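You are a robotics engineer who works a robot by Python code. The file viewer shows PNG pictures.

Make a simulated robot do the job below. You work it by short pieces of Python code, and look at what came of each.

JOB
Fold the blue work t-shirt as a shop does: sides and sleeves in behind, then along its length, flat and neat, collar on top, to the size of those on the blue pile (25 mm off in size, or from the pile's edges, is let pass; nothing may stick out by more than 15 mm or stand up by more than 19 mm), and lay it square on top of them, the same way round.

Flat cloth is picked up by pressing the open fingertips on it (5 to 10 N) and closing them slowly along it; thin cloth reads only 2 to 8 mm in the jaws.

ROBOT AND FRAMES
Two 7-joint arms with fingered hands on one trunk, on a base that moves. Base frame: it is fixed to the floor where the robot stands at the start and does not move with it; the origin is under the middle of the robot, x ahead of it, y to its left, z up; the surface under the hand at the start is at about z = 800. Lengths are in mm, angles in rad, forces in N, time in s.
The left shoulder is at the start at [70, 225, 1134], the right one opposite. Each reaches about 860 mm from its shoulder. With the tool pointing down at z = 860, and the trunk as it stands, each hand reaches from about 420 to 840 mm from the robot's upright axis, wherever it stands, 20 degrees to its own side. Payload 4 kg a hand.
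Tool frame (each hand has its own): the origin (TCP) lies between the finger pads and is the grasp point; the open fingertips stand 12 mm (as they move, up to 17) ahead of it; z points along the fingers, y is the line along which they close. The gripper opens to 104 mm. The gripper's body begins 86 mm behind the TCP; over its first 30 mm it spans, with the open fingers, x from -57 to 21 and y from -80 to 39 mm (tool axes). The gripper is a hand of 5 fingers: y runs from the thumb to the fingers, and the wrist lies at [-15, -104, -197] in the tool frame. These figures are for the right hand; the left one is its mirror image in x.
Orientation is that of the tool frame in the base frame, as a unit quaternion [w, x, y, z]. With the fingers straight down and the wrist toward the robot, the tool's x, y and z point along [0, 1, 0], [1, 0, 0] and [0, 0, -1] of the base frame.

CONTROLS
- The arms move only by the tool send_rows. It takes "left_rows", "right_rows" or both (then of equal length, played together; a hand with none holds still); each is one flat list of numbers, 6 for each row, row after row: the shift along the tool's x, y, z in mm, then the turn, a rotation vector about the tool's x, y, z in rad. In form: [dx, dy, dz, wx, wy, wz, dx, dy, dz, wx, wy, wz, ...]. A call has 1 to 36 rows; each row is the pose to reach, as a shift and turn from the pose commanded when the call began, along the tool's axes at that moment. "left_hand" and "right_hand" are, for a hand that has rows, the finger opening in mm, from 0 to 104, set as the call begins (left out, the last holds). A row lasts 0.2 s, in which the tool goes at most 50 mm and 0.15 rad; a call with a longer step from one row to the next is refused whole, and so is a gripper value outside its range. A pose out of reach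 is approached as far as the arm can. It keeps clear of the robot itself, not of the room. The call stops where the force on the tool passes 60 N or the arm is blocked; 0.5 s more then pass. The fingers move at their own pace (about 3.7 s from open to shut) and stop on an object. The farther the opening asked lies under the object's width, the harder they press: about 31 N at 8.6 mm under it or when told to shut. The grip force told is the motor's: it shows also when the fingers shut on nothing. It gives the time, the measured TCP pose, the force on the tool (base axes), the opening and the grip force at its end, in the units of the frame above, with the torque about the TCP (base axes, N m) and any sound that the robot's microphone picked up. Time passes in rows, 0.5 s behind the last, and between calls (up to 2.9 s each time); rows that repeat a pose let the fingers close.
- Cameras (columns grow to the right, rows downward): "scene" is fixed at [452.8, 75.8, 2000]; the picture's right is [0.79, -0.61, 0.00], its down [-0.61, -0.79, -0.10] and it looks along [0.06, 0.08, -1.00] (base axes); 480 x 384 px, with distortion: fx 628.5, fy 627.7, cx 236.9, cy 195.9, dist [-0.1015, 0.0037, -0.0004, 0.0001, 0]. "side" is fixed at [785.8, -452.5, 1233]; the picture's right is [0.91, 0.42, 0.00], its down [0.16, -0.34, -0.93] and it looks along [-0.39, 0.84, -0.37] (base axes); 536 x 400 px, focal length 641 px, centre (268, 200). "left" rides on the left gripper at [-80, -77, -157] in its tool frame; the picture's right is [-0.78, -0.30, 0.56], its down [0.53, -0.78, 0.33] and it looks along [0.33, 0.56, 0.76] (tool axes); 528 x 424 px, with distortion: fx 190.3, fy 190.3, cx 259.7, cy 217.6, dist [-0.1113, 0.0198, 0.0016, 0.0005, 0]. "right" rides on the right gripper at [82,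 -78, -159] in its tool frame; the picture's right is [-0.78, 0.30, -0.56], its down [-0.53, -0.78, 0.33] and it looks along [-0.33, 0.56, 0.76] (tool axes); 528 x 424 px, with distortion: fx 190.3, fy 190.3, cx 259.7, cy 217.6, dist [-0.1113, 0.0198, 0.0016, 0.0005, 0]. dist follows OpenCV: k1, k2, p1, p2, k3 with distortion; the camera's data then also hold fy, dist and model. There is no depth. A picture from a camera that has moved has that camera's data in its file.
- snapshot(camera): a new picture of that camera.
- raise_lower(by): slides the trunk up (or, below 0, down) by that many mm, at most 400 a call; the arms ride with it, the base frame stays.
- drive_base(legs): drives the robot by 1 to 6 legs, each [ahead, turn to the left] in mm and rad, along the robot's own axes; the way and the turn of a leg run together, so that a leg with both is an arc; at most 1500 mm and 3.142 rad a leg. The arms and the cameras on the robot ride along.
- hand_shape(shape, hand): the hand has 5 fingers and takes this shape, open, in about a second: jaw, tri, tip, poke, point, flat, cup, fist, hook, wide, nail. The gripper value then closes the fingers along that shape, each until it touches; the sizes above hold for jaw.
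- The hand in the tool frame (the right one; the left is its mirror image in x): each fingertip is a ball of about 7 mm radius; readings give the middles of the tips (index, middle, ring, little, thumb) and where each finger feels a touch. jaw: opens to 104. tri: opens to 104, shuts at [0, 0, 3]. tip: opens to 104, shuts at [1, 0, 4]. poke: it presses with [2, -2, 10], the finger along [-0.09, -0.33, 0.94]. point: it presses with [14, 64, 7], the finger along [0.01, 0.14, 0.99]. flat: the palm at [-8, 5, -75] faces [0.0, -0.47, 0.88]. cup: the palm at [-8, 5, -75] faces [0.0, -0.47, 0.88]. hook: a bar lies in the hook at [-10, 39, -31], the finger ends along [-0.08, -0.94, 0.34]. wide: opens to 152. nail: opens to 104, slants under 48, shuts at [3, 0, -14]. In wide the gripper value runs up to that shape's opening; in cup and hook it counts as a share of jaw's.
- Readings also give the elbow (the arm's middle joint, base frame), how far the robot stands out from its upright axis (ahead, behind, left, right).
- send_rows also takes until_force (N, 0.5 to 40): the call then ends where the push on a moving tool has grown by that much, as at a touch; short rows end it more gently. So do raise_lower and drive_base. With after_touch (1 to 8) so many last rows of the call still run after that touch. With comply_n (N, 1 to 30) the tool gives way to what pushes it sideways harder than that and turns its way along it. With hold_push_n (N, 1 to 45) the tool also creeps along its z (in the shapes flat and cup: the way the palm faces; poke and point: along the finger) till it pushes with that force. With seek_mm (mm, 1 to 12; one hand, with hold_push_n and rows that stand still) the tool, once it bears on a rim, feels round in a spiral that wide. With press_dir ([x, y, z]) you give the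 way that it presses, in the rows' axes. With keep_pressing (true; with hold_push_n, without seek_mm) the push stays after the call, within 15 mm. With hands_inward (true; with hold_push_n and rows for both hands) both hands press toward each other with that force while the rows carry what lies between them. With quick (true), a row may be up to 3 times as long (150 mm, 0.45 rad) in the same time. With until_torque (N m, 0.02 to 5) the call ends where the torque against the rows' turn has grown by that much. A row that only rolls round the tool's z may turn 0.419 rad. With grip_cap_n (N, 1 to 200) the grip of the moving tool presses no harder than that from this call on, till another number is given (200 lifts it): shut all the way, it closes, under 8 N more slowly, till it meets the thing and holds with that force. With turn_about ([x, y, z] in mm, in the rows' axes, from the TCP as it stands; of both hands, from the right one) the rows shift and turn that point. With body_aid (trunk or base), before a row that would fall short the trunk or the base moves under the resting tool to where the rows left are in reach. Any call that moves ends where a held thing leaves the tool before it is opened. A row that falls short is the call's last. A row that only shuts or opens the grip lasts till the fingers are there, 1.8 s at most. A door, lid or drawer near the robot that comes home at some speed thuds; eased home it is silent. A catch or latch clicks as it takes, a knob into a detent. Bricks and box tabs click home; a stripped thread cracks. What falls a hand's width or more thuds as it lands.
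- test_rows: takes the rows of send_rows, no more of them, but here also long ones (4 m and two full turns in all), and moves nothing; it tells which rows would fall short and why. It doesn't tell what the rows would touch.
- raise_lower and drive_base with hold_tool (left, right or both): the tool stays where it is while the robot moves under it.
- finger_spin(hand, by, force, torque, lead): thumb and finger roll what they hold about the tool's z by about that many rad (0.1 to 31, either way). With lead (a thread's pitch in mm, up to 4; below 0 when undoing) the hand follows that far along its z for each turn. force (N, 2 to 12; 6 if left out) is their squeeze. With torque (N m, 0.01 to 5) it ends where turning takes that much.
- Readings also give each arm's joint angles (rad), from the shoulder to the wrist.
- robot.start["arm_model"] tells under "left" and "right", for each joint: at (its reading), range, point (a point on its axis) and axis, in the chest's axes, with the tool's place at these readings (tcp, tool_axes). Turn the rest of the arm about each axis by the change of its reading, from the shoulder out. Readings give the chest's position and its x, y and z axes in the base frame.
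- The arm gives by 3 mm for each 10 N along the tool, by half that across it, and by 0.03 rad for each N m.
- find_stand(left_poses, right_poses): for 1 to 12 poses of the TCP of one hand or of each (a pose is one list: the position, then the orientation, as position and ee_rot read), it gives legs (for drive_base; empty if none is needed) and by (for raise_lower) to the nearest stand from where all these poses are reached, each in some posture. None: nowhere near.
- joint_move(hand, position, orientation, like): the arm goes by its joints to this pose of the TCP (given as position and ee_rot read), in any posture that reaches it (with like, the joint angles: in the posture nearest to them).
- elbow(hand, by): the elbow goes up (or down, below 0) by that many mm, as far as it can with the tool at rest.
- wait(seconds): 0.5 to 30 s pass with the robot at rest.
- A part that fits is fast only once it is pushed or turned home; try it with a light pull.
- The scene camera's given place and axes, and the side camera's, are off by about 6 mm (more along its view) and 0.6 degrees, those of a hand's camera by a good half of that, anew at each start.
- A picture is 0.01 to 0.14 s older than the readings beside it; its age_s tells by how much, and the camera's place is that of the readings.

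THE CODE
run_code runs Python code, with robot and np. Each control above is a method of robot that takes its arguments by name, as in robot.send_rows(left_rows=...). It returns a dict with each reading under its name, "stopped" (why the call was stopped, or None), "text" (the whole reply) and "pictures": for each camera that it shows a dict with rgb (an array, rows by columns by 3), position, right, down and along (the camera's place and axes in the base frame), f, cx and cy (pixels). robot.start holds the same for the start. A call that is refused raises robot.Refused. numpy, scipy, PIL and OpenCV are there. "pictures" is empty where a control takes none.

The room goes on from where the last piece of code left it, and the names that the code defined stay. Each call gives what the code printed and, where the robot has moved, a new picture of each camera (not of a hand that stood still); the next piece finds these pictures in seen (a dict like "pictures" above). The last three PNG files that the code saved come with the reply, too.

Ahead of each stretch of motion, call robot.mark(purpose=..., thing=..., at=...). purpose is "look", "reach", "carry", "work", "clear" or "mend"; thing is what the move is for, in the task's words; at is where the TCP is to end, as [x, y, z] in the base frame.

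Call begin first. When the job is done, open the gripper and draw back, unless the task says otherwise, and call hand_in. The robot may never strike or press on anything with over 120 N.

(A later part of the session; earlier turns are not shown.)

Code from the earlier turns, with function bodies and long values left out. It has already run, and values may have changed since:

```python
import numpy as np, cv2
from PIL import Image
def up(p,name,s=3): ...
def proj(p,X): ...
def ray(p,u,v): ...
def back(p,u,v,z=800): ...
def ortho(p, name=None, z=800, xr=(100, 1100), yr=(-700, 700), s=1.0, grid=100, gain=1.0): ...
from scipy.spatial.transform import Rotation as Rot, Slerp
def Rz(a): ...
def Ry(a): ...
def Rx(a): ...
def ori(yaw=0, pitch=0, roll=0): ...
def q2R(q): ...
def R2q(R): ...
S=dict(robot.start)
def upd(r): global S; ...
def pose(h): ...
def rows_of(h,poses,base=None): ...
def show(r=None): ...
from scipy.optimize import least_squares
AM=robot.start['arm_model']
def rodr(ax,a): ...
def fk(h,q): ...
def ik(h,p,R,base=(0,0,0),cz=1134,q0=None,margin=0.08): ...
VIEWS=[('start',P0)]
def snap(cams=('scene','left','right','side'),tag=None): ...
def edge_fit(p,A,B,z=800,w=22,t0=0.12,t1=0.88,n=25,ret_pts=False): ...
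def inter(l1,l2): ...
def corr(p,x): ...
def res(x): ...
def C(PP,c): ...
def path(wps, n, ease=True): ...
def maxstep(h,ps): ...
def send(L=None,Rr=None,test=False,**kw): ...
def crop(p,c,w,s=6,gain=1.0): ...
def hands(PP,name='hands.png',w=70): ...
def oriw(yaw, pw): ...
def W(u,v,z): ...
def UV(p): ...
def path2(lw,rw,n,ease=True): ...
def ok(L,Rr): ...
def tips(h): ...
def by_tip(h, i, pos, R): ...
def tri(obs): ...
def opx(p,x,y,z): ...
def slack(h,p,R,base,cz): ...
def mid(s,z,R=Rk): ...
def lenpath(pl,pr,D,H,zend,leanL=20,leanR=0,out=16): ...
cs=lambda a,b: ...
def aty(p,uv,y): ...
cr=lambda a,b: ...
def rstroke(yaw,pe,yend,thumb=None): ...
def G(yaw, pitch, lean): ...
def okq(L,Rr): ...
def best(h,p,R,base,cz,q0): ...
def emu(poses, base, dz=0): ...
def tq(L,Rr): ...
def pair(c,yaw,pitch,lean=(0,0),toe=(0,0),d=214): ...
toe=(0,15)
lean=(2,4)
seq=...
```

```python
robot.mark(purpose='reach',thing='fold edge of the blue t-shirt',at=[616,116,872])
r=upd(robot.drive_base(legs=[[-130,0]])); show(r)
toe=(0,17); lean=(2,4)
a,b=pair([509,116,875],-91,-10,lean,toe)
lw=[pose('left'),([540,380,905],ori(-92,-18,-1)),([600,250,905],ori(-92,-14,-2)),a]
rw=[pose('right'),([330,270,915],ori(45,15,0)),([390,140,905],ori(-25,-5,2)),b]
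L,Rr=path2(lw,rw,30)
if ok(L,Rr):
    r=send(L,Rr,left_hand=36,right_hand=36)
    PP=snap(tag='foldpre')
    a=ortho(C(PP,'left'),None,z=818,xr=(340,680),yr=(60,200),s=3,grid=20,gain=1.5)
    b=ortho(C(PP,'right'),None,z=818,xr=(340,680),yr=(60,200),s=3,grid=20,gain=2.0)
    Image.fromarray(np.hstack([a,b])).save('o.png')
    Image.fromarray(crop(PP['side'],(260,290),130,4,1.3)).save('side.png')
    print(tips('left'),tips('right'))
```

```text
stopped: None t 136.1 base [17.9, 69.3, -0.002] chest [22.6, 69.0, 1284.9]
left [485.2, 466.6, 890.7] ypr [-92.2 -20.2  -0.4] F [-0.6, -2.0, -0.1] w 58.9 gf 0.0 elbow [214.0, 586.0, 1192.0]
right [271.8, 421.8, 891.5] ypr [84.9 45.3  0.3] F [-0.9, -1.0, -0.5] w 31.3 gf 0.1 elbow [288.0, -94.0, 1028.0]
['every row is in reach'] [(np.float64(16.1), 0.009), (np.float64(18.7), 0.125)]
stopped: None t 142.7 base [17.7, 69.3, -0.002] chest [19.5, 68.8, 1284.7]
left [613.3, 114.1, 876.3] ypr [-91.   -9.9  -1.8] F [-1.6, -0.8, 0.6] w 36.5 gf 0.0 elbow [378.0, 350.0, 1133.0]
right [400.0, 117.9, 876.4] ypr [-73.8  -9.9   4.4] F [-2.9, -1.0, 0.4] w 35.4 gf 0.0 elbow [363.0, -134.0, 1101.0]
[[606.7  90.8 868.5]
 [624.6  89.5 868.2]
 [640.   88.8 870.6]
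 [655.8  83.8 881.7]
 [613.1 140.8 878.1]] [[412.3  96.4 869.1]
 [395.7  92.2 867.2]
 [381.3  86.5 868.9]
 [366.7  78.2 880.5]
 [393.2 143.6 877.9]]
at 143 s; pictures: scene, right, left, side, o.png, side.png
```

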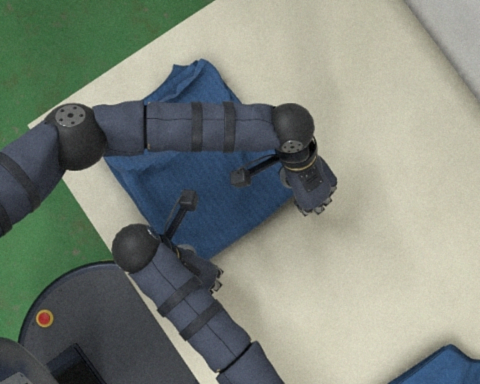

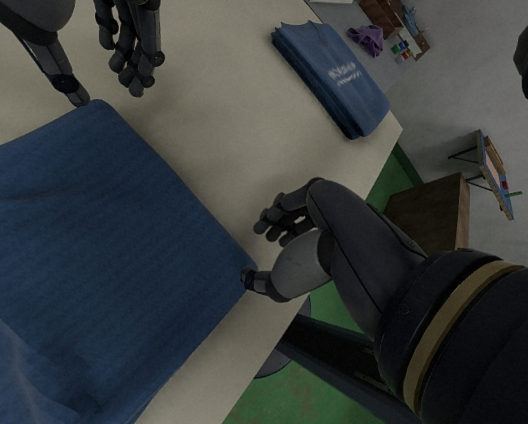

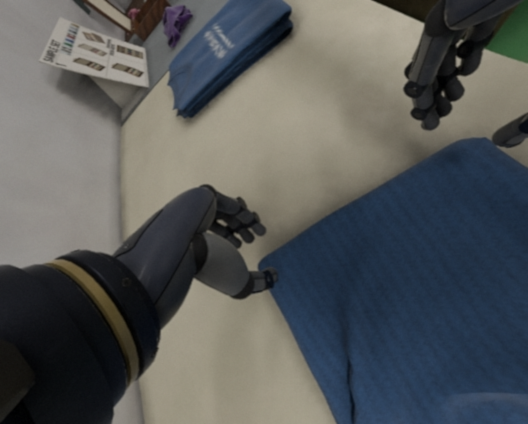

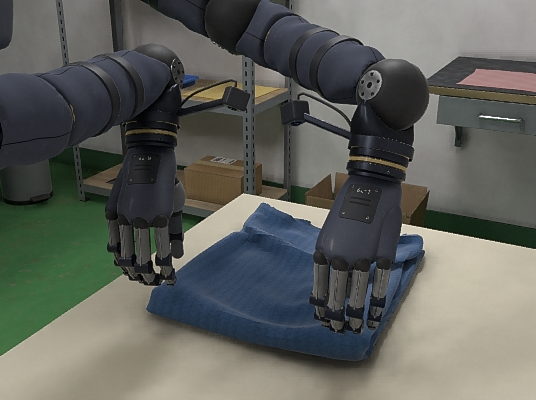

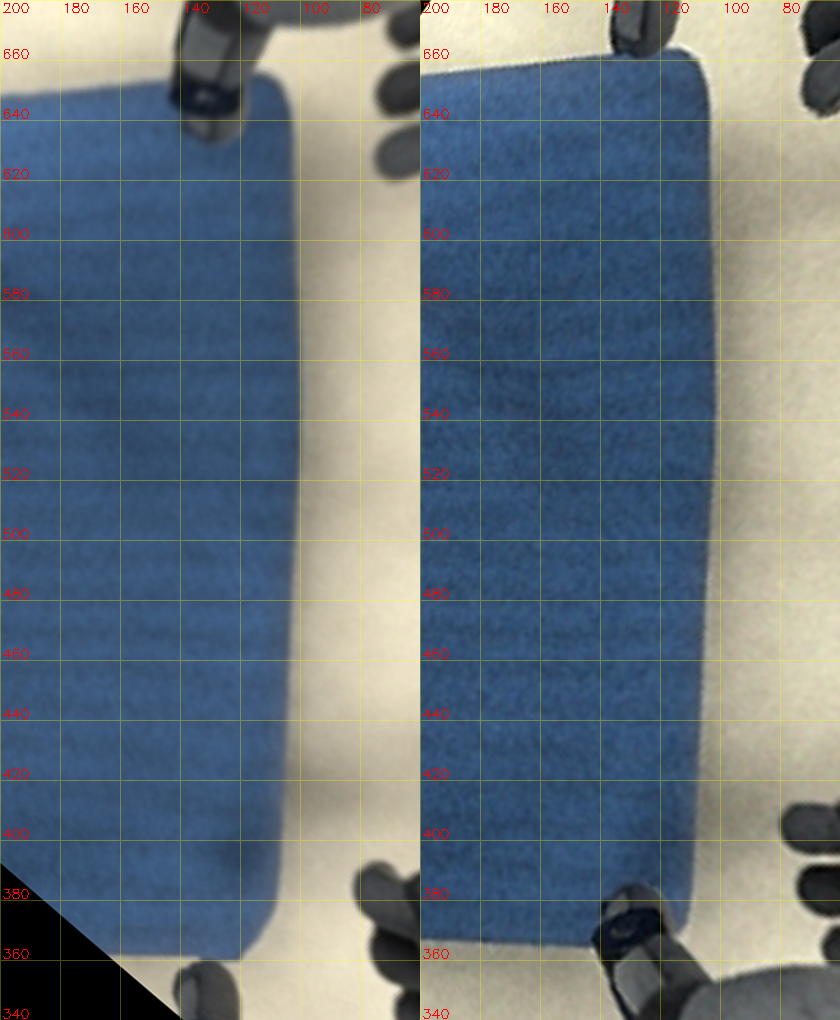

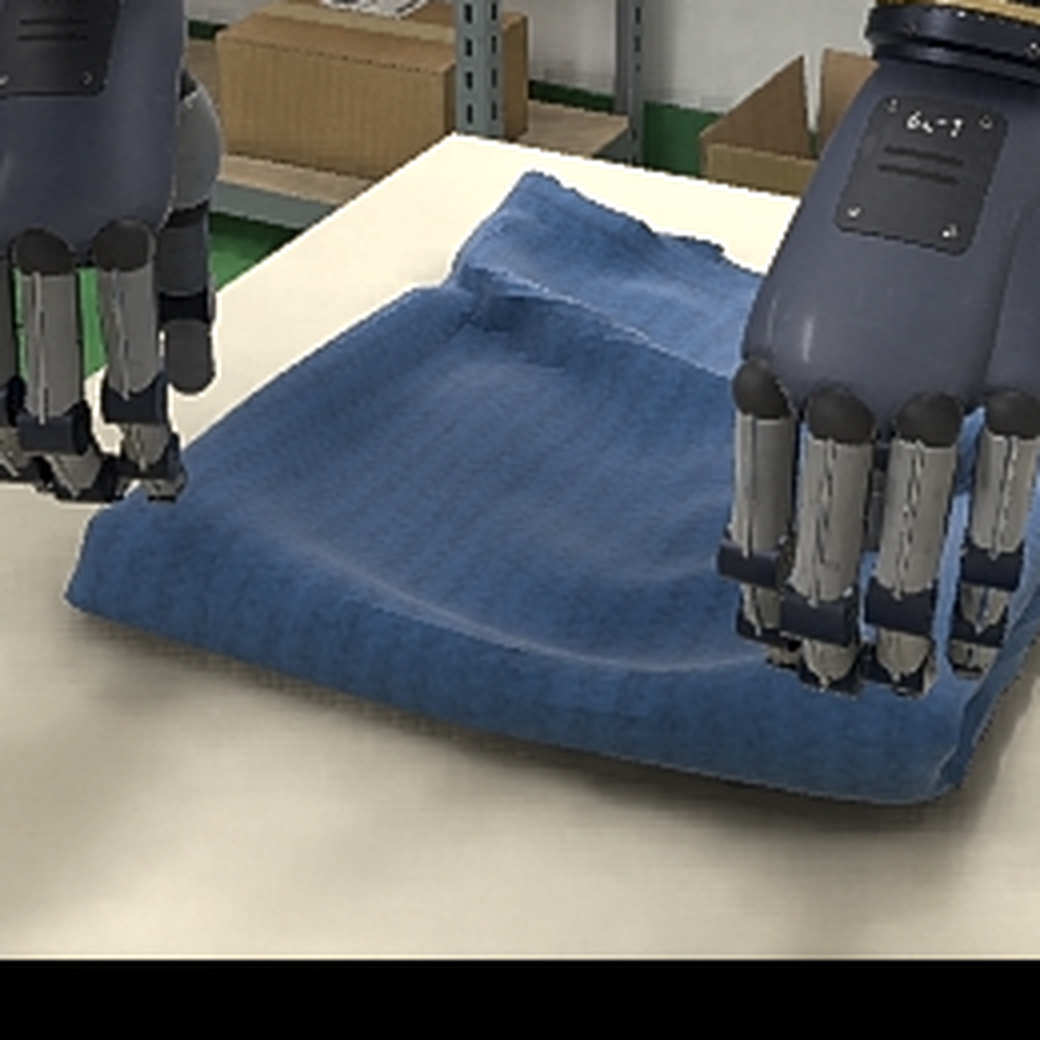

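```python
robot.mark(purpose='reach',thing='fold edge of the blue t-shirt',at=[609,108,817])
Rl=ori(-91,-9,-2); Rr_=ori(-74,-9,3)
tl=np.array([0,-30.5,3.]); 
pl=np.array([609,138,819.5])-Rl@tl; pr=np.array([401,139,819.5])-Rr_@np.array([-1.5,-30.5,3.])
print(pl,pr)
lw=[pose('left'),(pl+[0,0,32],Rl),(pl,Rl)]; rw=[pose('right'),(pr+[0,0,32],Rr_),(pr,Rr_)]
L,Rr=path2(lw,rw,10)
if ok(L,Rr):
    r=send(L,Rr,left_hand=44,right_hand=44)
    r=send([pose('left')]*4,[pose('right')]*4,hold_push_n=6)
    print(r['text'])
    PP=snap(tag='foldpress'); hands(PP)
    Image.fromarray(crop(PP['side'],(260,300),130,4,1.3)).save('side.png')
    print(tips('left'),tips('right'))
```

```text
[608.57075214 107.4093204  817.69000882] [410.7249921  109.94977949 817.76529048]
['every row is in reach'] [(np.float64(7.4), 0.004), (np.float64(7.4), 0.007)]
stopped: None t 145.2 base [17.7, 69.3, -0.002] chest [19.5, 68.9, 1284.8]
left [608.4, 107.4, 817.8] ypr [-91.1  -9.   -2.2] F [1.4, -2.3, 1.1] w 43.2 gf 0.0 elbow [370.0, 323.0, 1112.0]
right [410.3, 110.3, 817.7] ypr [-74.   -9.    2.9] F [-1.3, -0.4, 1.9] w 42.6 gf 0.1 elbow [352.0, -132.0, 1086.0]
stopped: None t 146.6 base [17.7, 69.3, -0.002] chest [18.6, 68.7, 1284.8]
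left [608.8, 107.2, 816.0] ypr [-91.1  -8.9  -1.9] F [0.1, -1.7, 5.6] w 44.1 gf 0.1 elbow [370.0, 321.0, 1111.0]
right [410.6, 110.0, 816.5] ypr [-74.   -8.9   3.1] F [-1.0, -0.4, 4.8] w 43.8 gf 0.1 elbow [352.0, -131.0, 1086.0]
time_s: 146.6
left_position: [608.8, 107.2, 816.0]
left_ee_rot: [-0.078, 0.997, -0.008, -0.016]
left_wrist_force: [0.1, -1.7, 5.6]
left_mean force: [0.93, -2.28, 3.39]
left_ft_torque: [0.49, 0.07, 0.08]
left_grip_width: 44.1
left_grip_force: 0.1
left_shape: jaw
left_fingertips: [[-6.3, 27.9, 4.1], [11.8, 28.1, 3.8], [27.1, 30.4, 0.3], [43.4, 30.8, -11.4], [0.1, -29.6, 3.3]]
left_touch: [[-8.9, 30.4, 12.6], [14.9, 26.7, 11.7], -, -, -]
left_joint angles: [0.993, 0.14, -1.183, 0.728, 1.457, -1.138, -1.19]
left_elbow: [370.0, 321.0, 1111.0]
right_position: [410.6, 110.0, 816.5]
right_ee_rot: [-0.081, 0.987, 0.137, 0.016]
right_wrist_force: [-1.0, -0.4, 4.8]
right_mean force: [-1.1, -0.38, 3.58]
right_ft_torque: [-0.01, -0.32, 0.23]
right_grip_width: 43.8
right_grip_force: 0.1
right_shape: jaw
right_fingertips: [[6.3, 28.7, 4.1], [-10.7, 29.1, 4.7], [-27.4, 29.7, 1.0], [-42.6, 32.0, -11.3], [0.3, -30.0, 3.0]]
right_touch: [[3.7, 30.7, 11.7], [-15.4, 26.4, 12.2], -, -, -]
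right_joint angles: [0.929, -0.016, -1.698, 1.468, 0.759, -1.878, 2.875]
right_elbow: [352.0, -131.0, 1086.0]
left joints allow a turn about the tool's z of: [0.175, -1.396]
right joints allow a turn about the tool's z of: [0.349, -6.283]
trunk travel left (down, up): [-780.0, 160.0]
robot x, y, heading: [17.7, 69.3, -0.002]
stands out: [660.0, 270.0, 330.0, 310.0]
chest position: [18.6, 68.7, 1284.8]
chest axes: [[1.0, -0.0001, 0.0008], [0.0001, 1.0, 0.0], [-0.0008, 0.0, 1.0]]
[[601.9  80.4 807.8]
 [620.   79.9 807.5]
 [635.3  76.9 810.1]
 [652.   74.4 821. ]
 [609.3 136.9 817.3]] [[424.5  85.1 808.3]
 [408.3  80.3 806.8]
 [392.4  74.6 809.4]
 [378.3  66.4 820.4]
 [402.7 139.1 818.2]]
at 147 s; pictures: scene, right, left, side, hands.png, side.png
```

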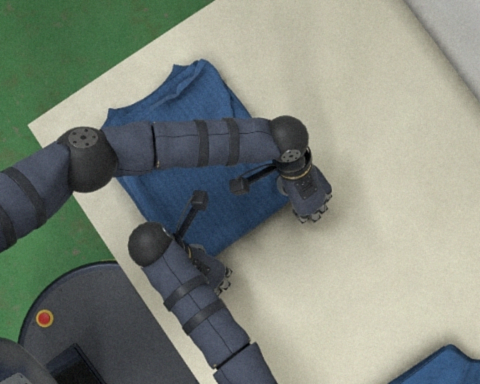

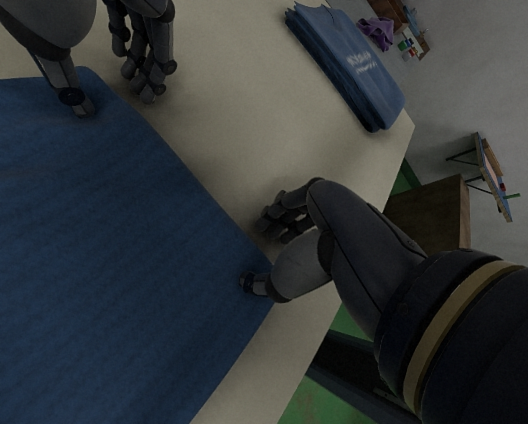

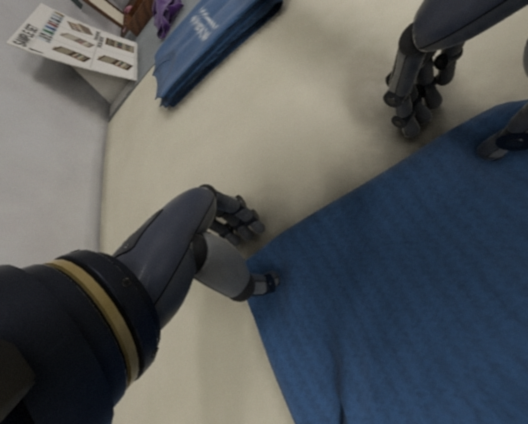

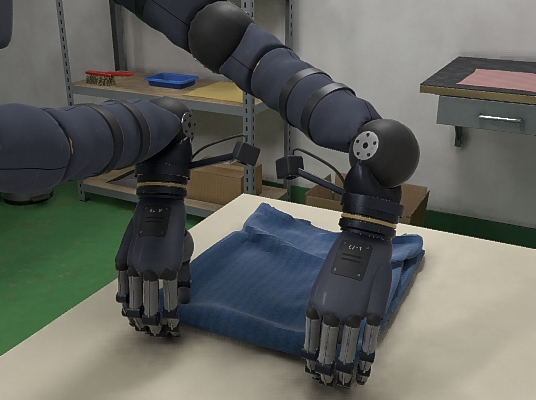

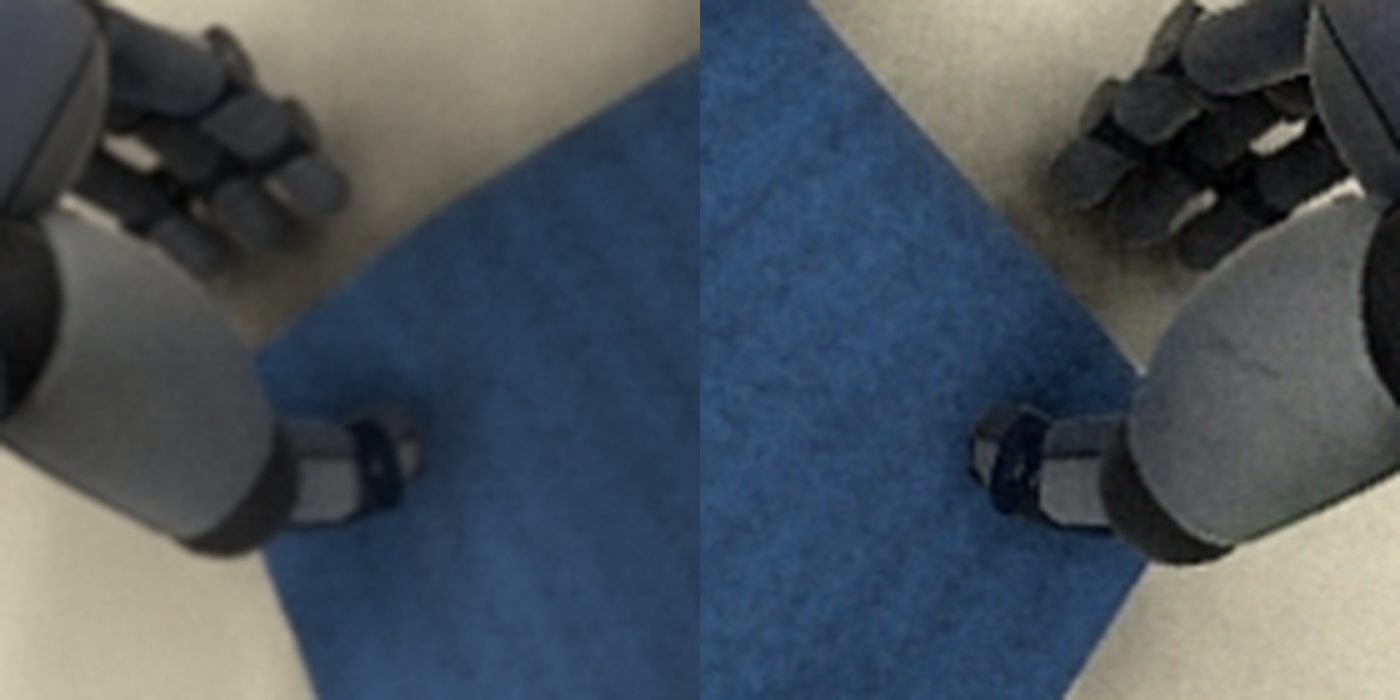

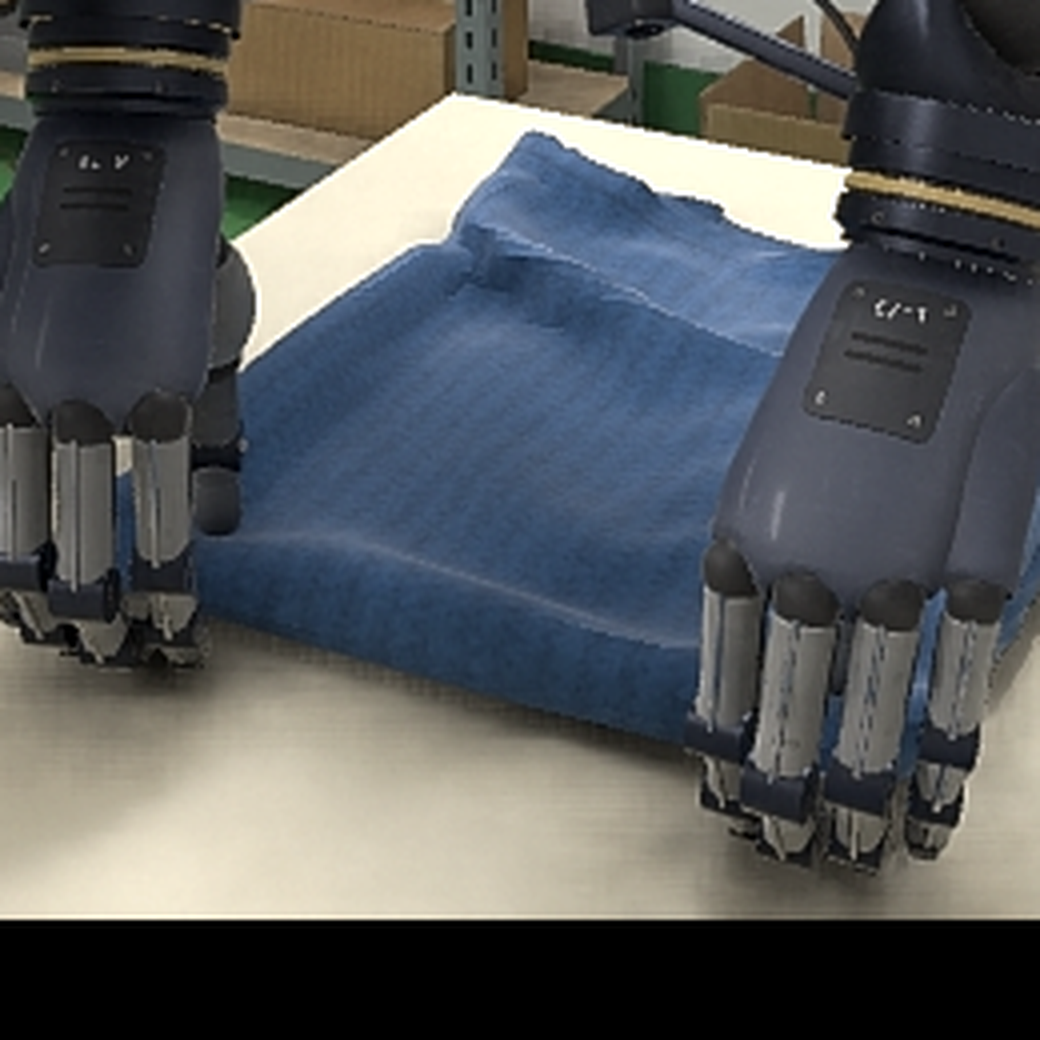

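```python
a=ortho(C(PP,'left'),None,z=818,xr=(340,680),yr=(60,200),s=3,grid=20,gain=1.8)
b=ortho(C(PP,'right'),None,z=818,xr=(340,680),yr=(60,200),s=3,grid=20,gain=2.3)
Image.fromarray(np.hstack([a,b])).save('o.png')
Image.fromarray(np.hstack([crop(PP['left'],(450,130),70,6,2.0),crop(PP['right'],(115,95),70,6,2.5)])).save('x.png')
up(PP['right'],'r.png',3)
rc=C(VIEWS[-2][1],'right')
print([ (uv,np.round(back(rc,*uv,z=0))) for uv in ((383,213),(390,197),(415,187),(398,143),(390,180))])
```

```text
[((383, 213), array([ -637., -1458.,     0.])), ((390, 197), array([ -650., -1749.,     0.])), ((415, 187), array([-1012., -2431.,     0.])), ((398, 143), array([ -464., -2787.,     0.])), ((390, 180), array([ -562., -1970.,     0.]))]
at 147 s; pictures: o.png, x.png, r.png
```

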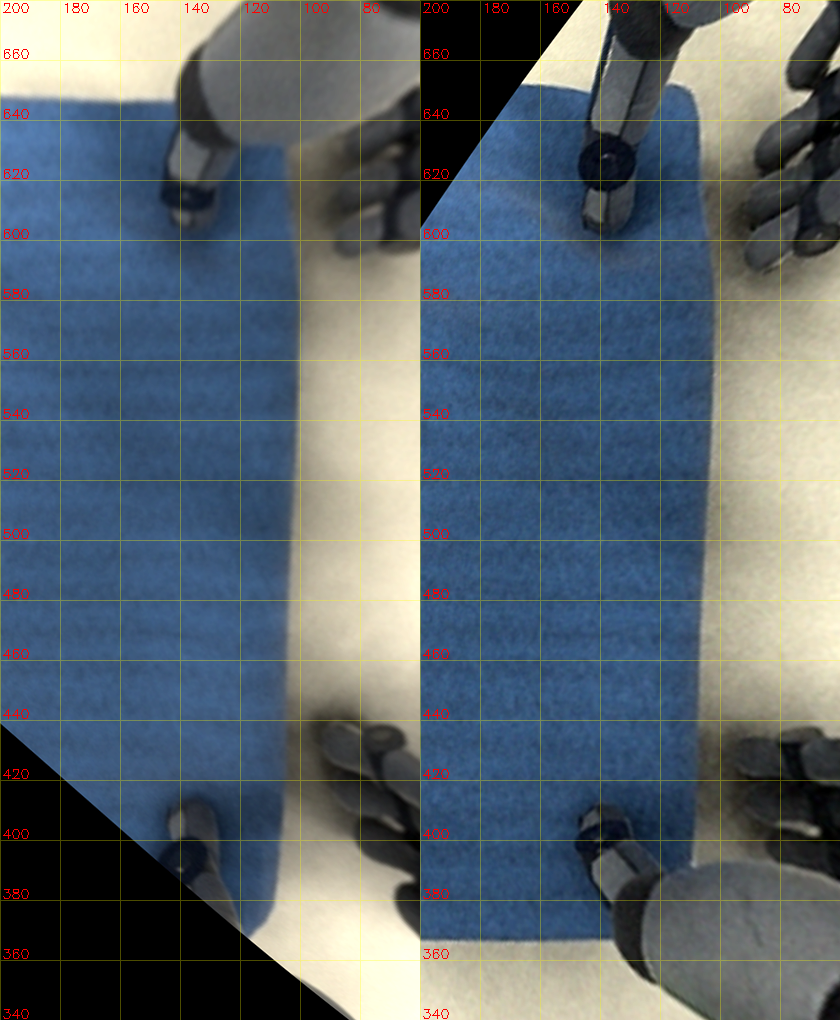

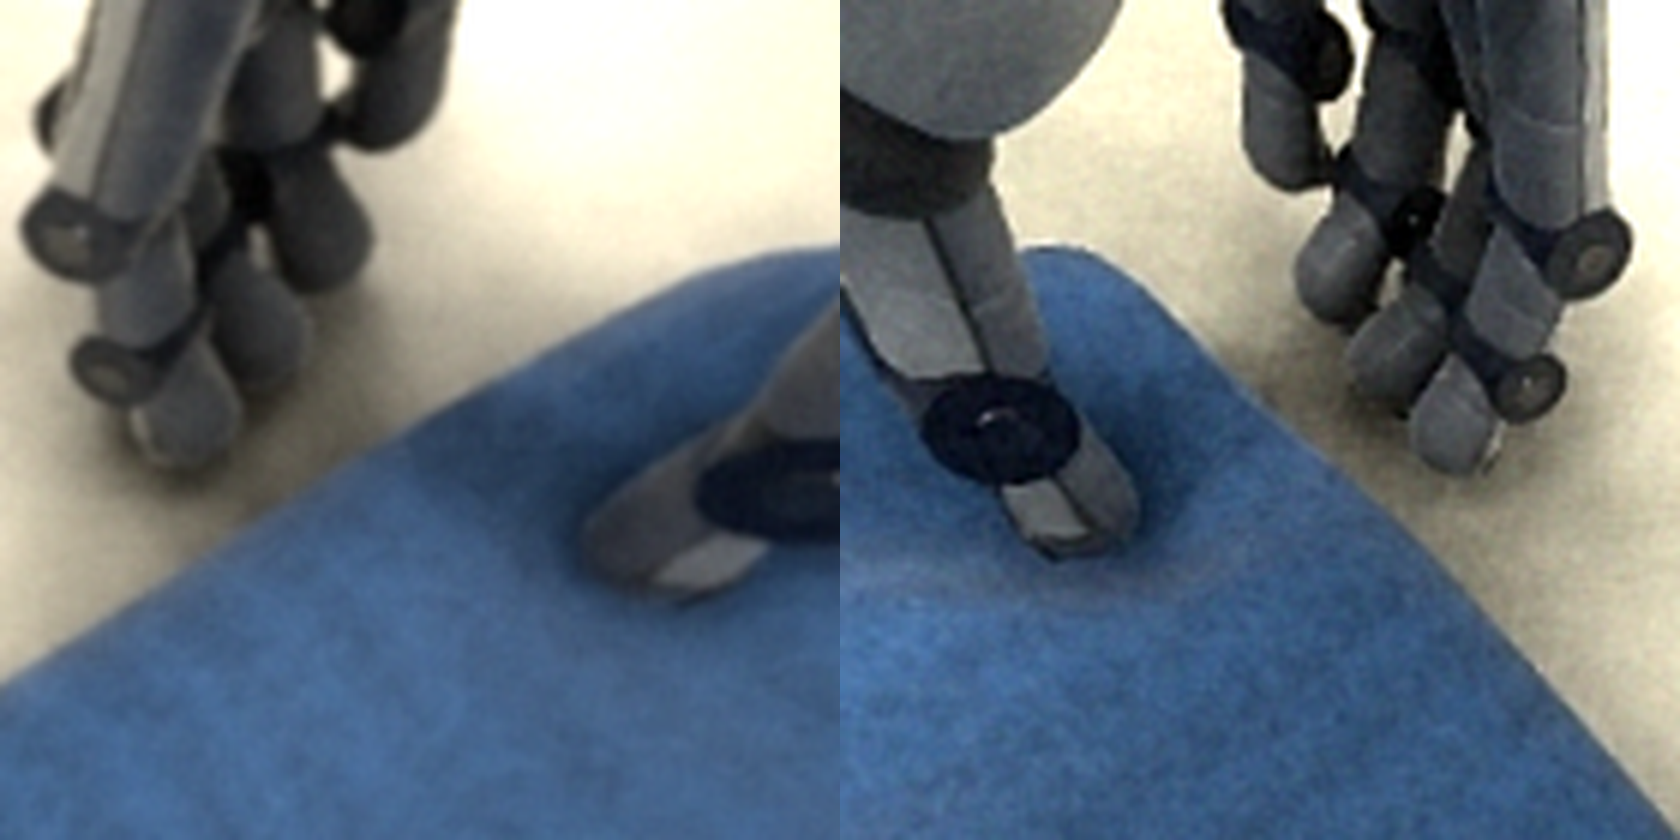

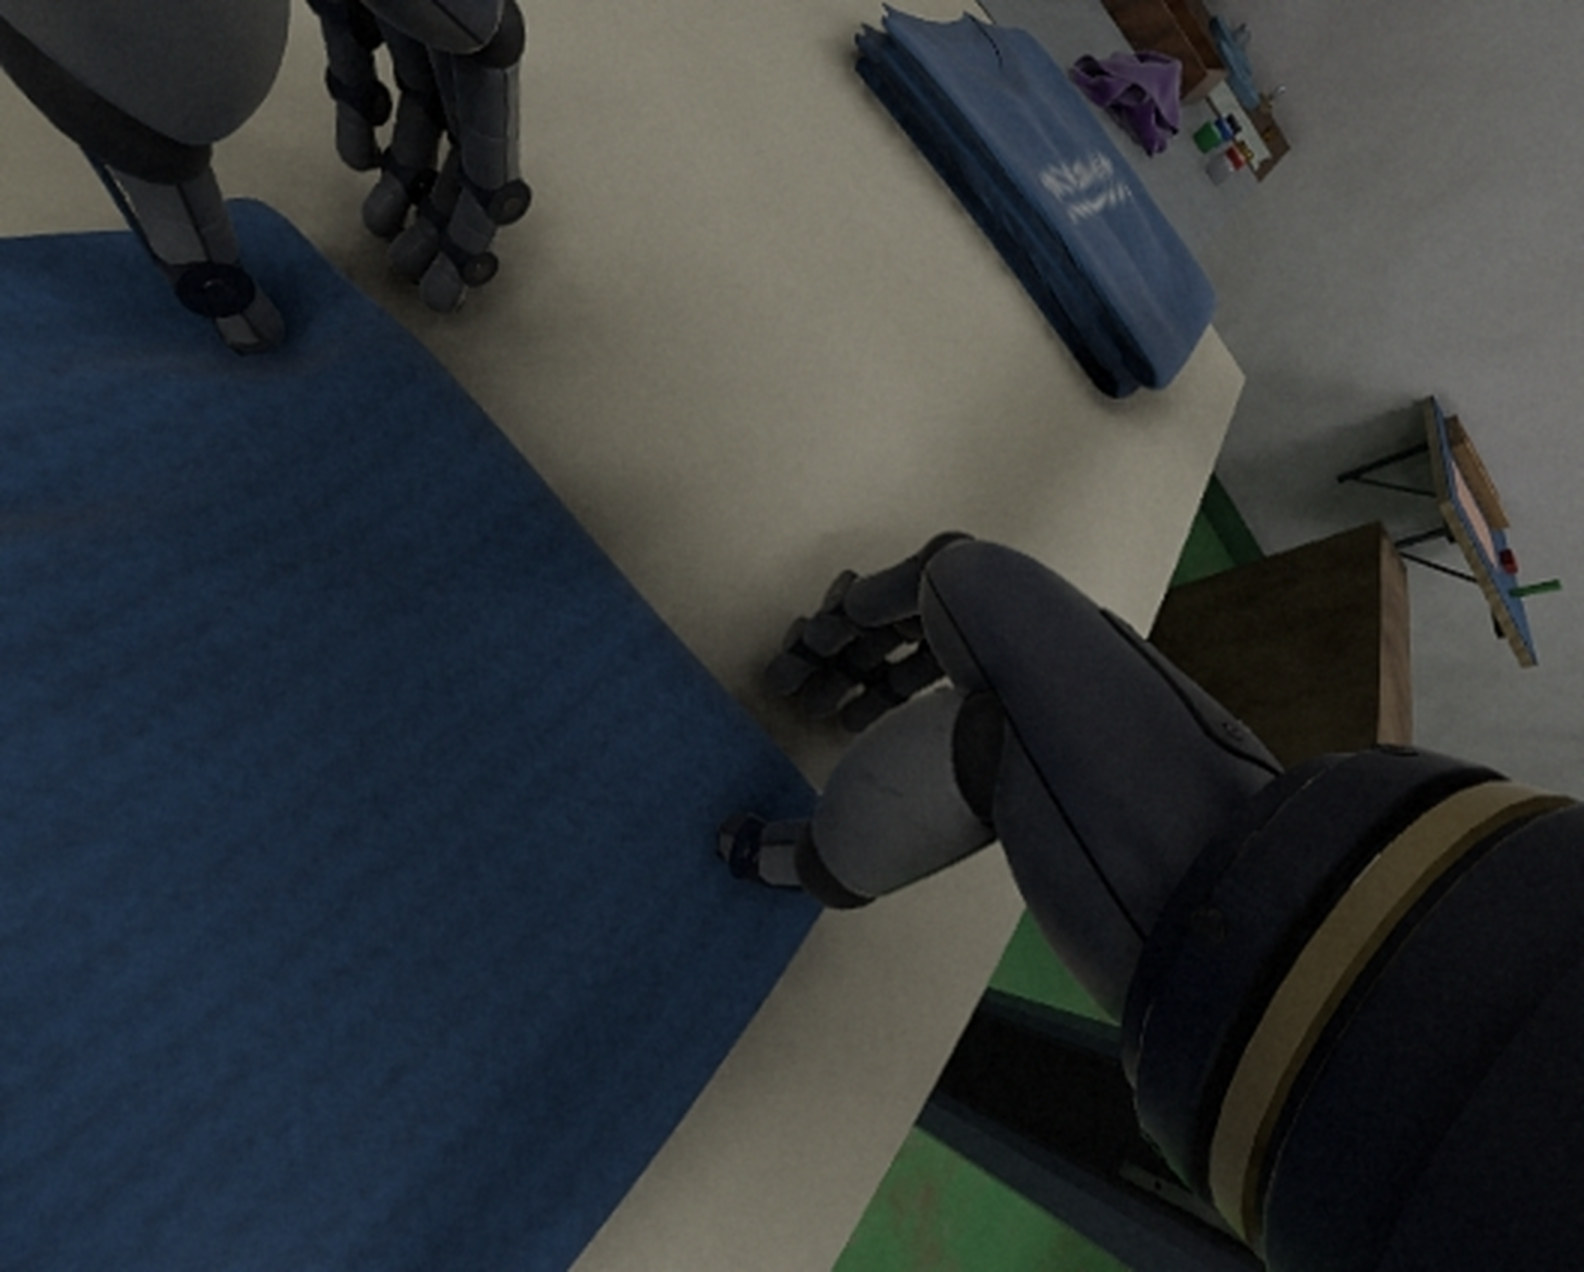

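```python
def tilt(h,deg,n,i=1):
    p,R=pose(h); c=p+R@np.array(S[h+'_fingertips'][i]); out=[]
    for k in range(1,n+1):
        R2=R@Rot.from_rotvec([np.radians(deg)*k/n,0,0]).as_matrix()
        out.append((c-R2@np.array(S[h+'_fingertips'][i]),R2))
    return out
for sgn in (1,-1):
    x=tilt('left',4*sgn,3)[-1]; print(sgn,np.round(x[0]+x[1]@np.array(S['left_fingertips'][4]),1))
sgn=1 if (lambda x:(x[0]+x[1]@np.array(S['left_fingertips'][4]))[2])(tilt('left',4,3)[-1])<817 else -1
L=tilt('left',4*sgn,3); Rr=tilt('right',4.5*sgn,3); L+=L[-1:]; Rr+=Rr[-1:]
if ok(L,Rr):
    r=send(L,Rr,hold_push_n=6)
    print(r.get('left_touch'),r.get('right_touch')); print(tips('left'),tips('right'))
    PP=snap(tag='foldpin')
    Image.fromarray(np.hstack([crop(PP['left'],(450,130),70,6,2.0),crop(PP['right'],(115,95),70,6,2.5)])).save('x.png')
```

```text
1 [609.5 136.1 821.3]
-1 [609.2 137.5 813.3]
['every row is in reach'] [(np.float64(0.7), 0.023), (np.float64(0.8), 0.026)]
stopped: None t 148.2 base [17.7, 69.3, -0.002] chest [18.2, 68.7, 1284.8]
left [609.1, 108.7, 815.3] ypr [-90.6  -5.6  -2. ] F [-1.4, -2.0, 7.8] w 44.1 gf 0.0 elbow [366.0, 327.0, 1107.0]
right [410.1, 110.5, 815.8] ypr [-74.1  -4.7   2.9] F [-0.2, 0.3, 5.7] w 43.5 gf 0.1 elbow [350.0, -115.0, 1086.0]
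None None
[[602.5  80.7 809. ]
 [619.9  79.9 808.6]
 [635.9  78.3 811.1]
 [652.6  76.7 822.1]
 [609.4 138.5 814.9]] [[424.1  85.1 809.7]
 [407.2  79.6 807.5]
 [391.9  74.7 811. ]
 [377.6  67.3 822.3]
 [402.3 139.6 815.3]]
at 148 s; pictures: scene, right, left, side, x.png
```

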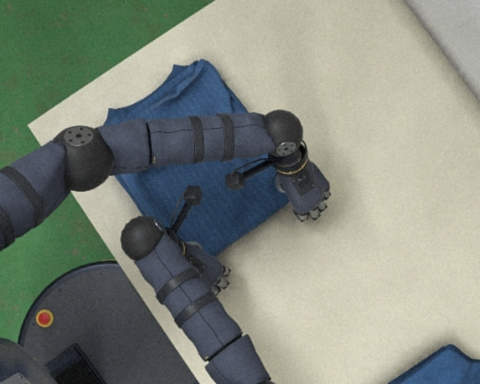

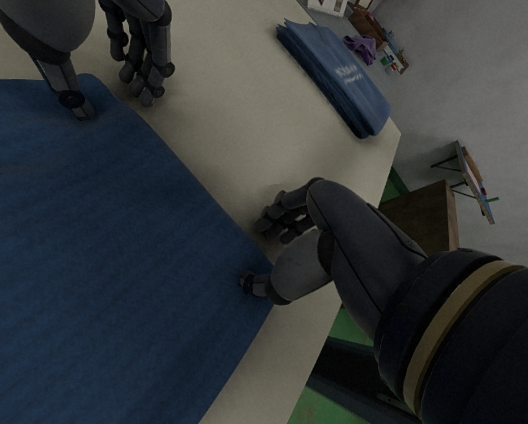

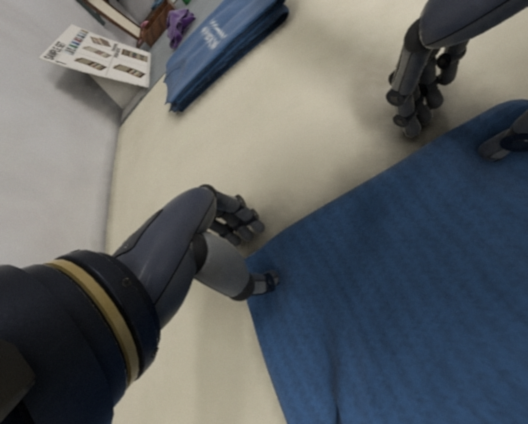

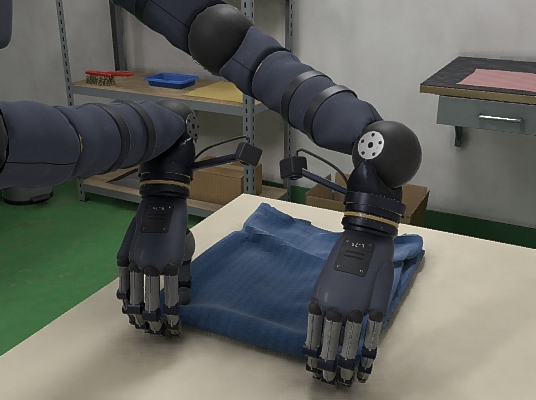

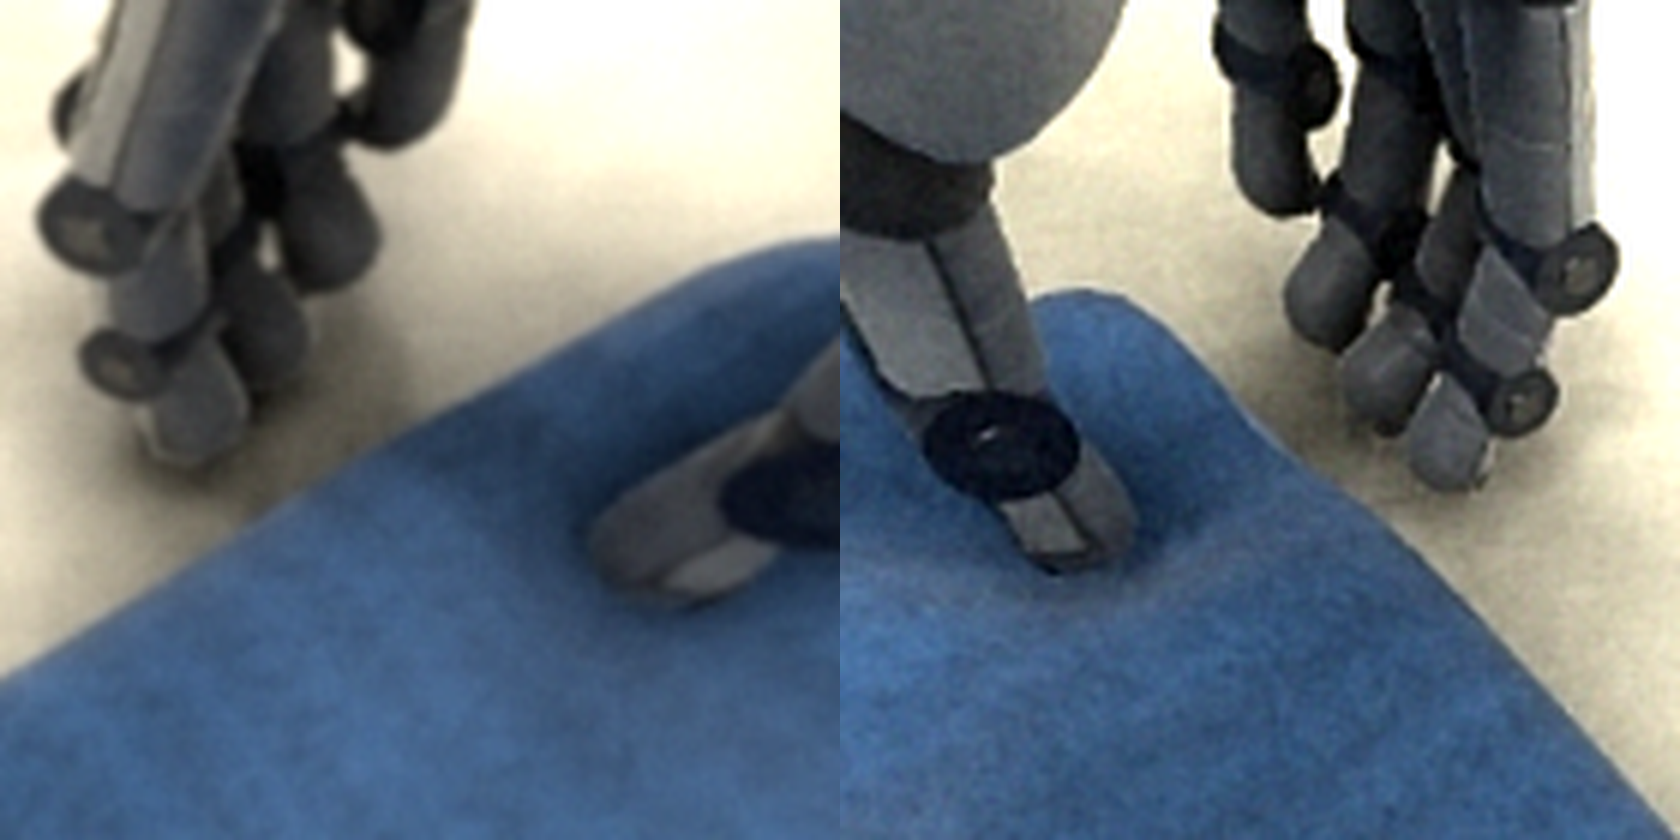

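```python
robot.mark(purpose='work',thing='fold edge of the blue t-shirt',at=[609,108,815])
pl,_=pose('left'); pr,_=pose('right')
ps=[-6.3,-7,-8,-9.2,-10.7,-12.6,-14.8,-16.8,-18,-18]
L=[(pl,ori(-91,p,-2)) for p in ps]; Rr=[(pr,ori(-74,p+0.5,3)) for p in ps]
if ok(L,Rr):
    r=send(L,Rr,hold_push_n=6,left_hand=0,right_hand=0)
    print(r.get('left_touch'),r.get('right_touch')); print(tips('left'),tips('right'))
    PP=snap(tag='foldpinch')
    Image.fromarray(np.hstack([crop(PP['left'],(450,130),70,6,2.0),crop(PP['right'],(115,95),70,6,2.5)])).save('x.png')
    hands(PP)
    ortho(C(PP,'scene'),'o.png',z=815,xr=(300,720),yr=(30,520),s=2,grid=50,gain=1.3)
```

```text
['every row is in reach'] [(0, 0.038), (0, 0.038)]
stopped: None t 150.7 base [17.7, 69.3, -0.002] chest [18.6, 68.6, 1284.9]
left [609.1, 109.9, 813.2] ypr [-91.2 -17.8  -1.8] F [-0.7, -0.3, 5.2] w 0.0 gf 31.4 elbow [376.0, 301.0, 1120.0]
right [409.5, 111.4, 813.1] ypr [-74.1 -17.2   3.1] F [1.1, -1.2, 5.2] w 0.0 gf 30.4 elbow [348.0, -161.0, 1079.0]
None None
[[602.9 110.3 809.4]
 [619.7 111.2 808.9]
 [637.1 109.5 812.5]
 [652.1 104.6 822.6]
 [607.8 126.2 815.8]] [[416.2 111.8 809.1]
 [400.9 107.5 808.2]
 [383.5 104.4 811.9]
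 [368.6  95.2 822.9]
 [406.9 125.  815.1]]
at 151 s; pictures: scene, right, left, side, x.png, hands.png, o.png
```

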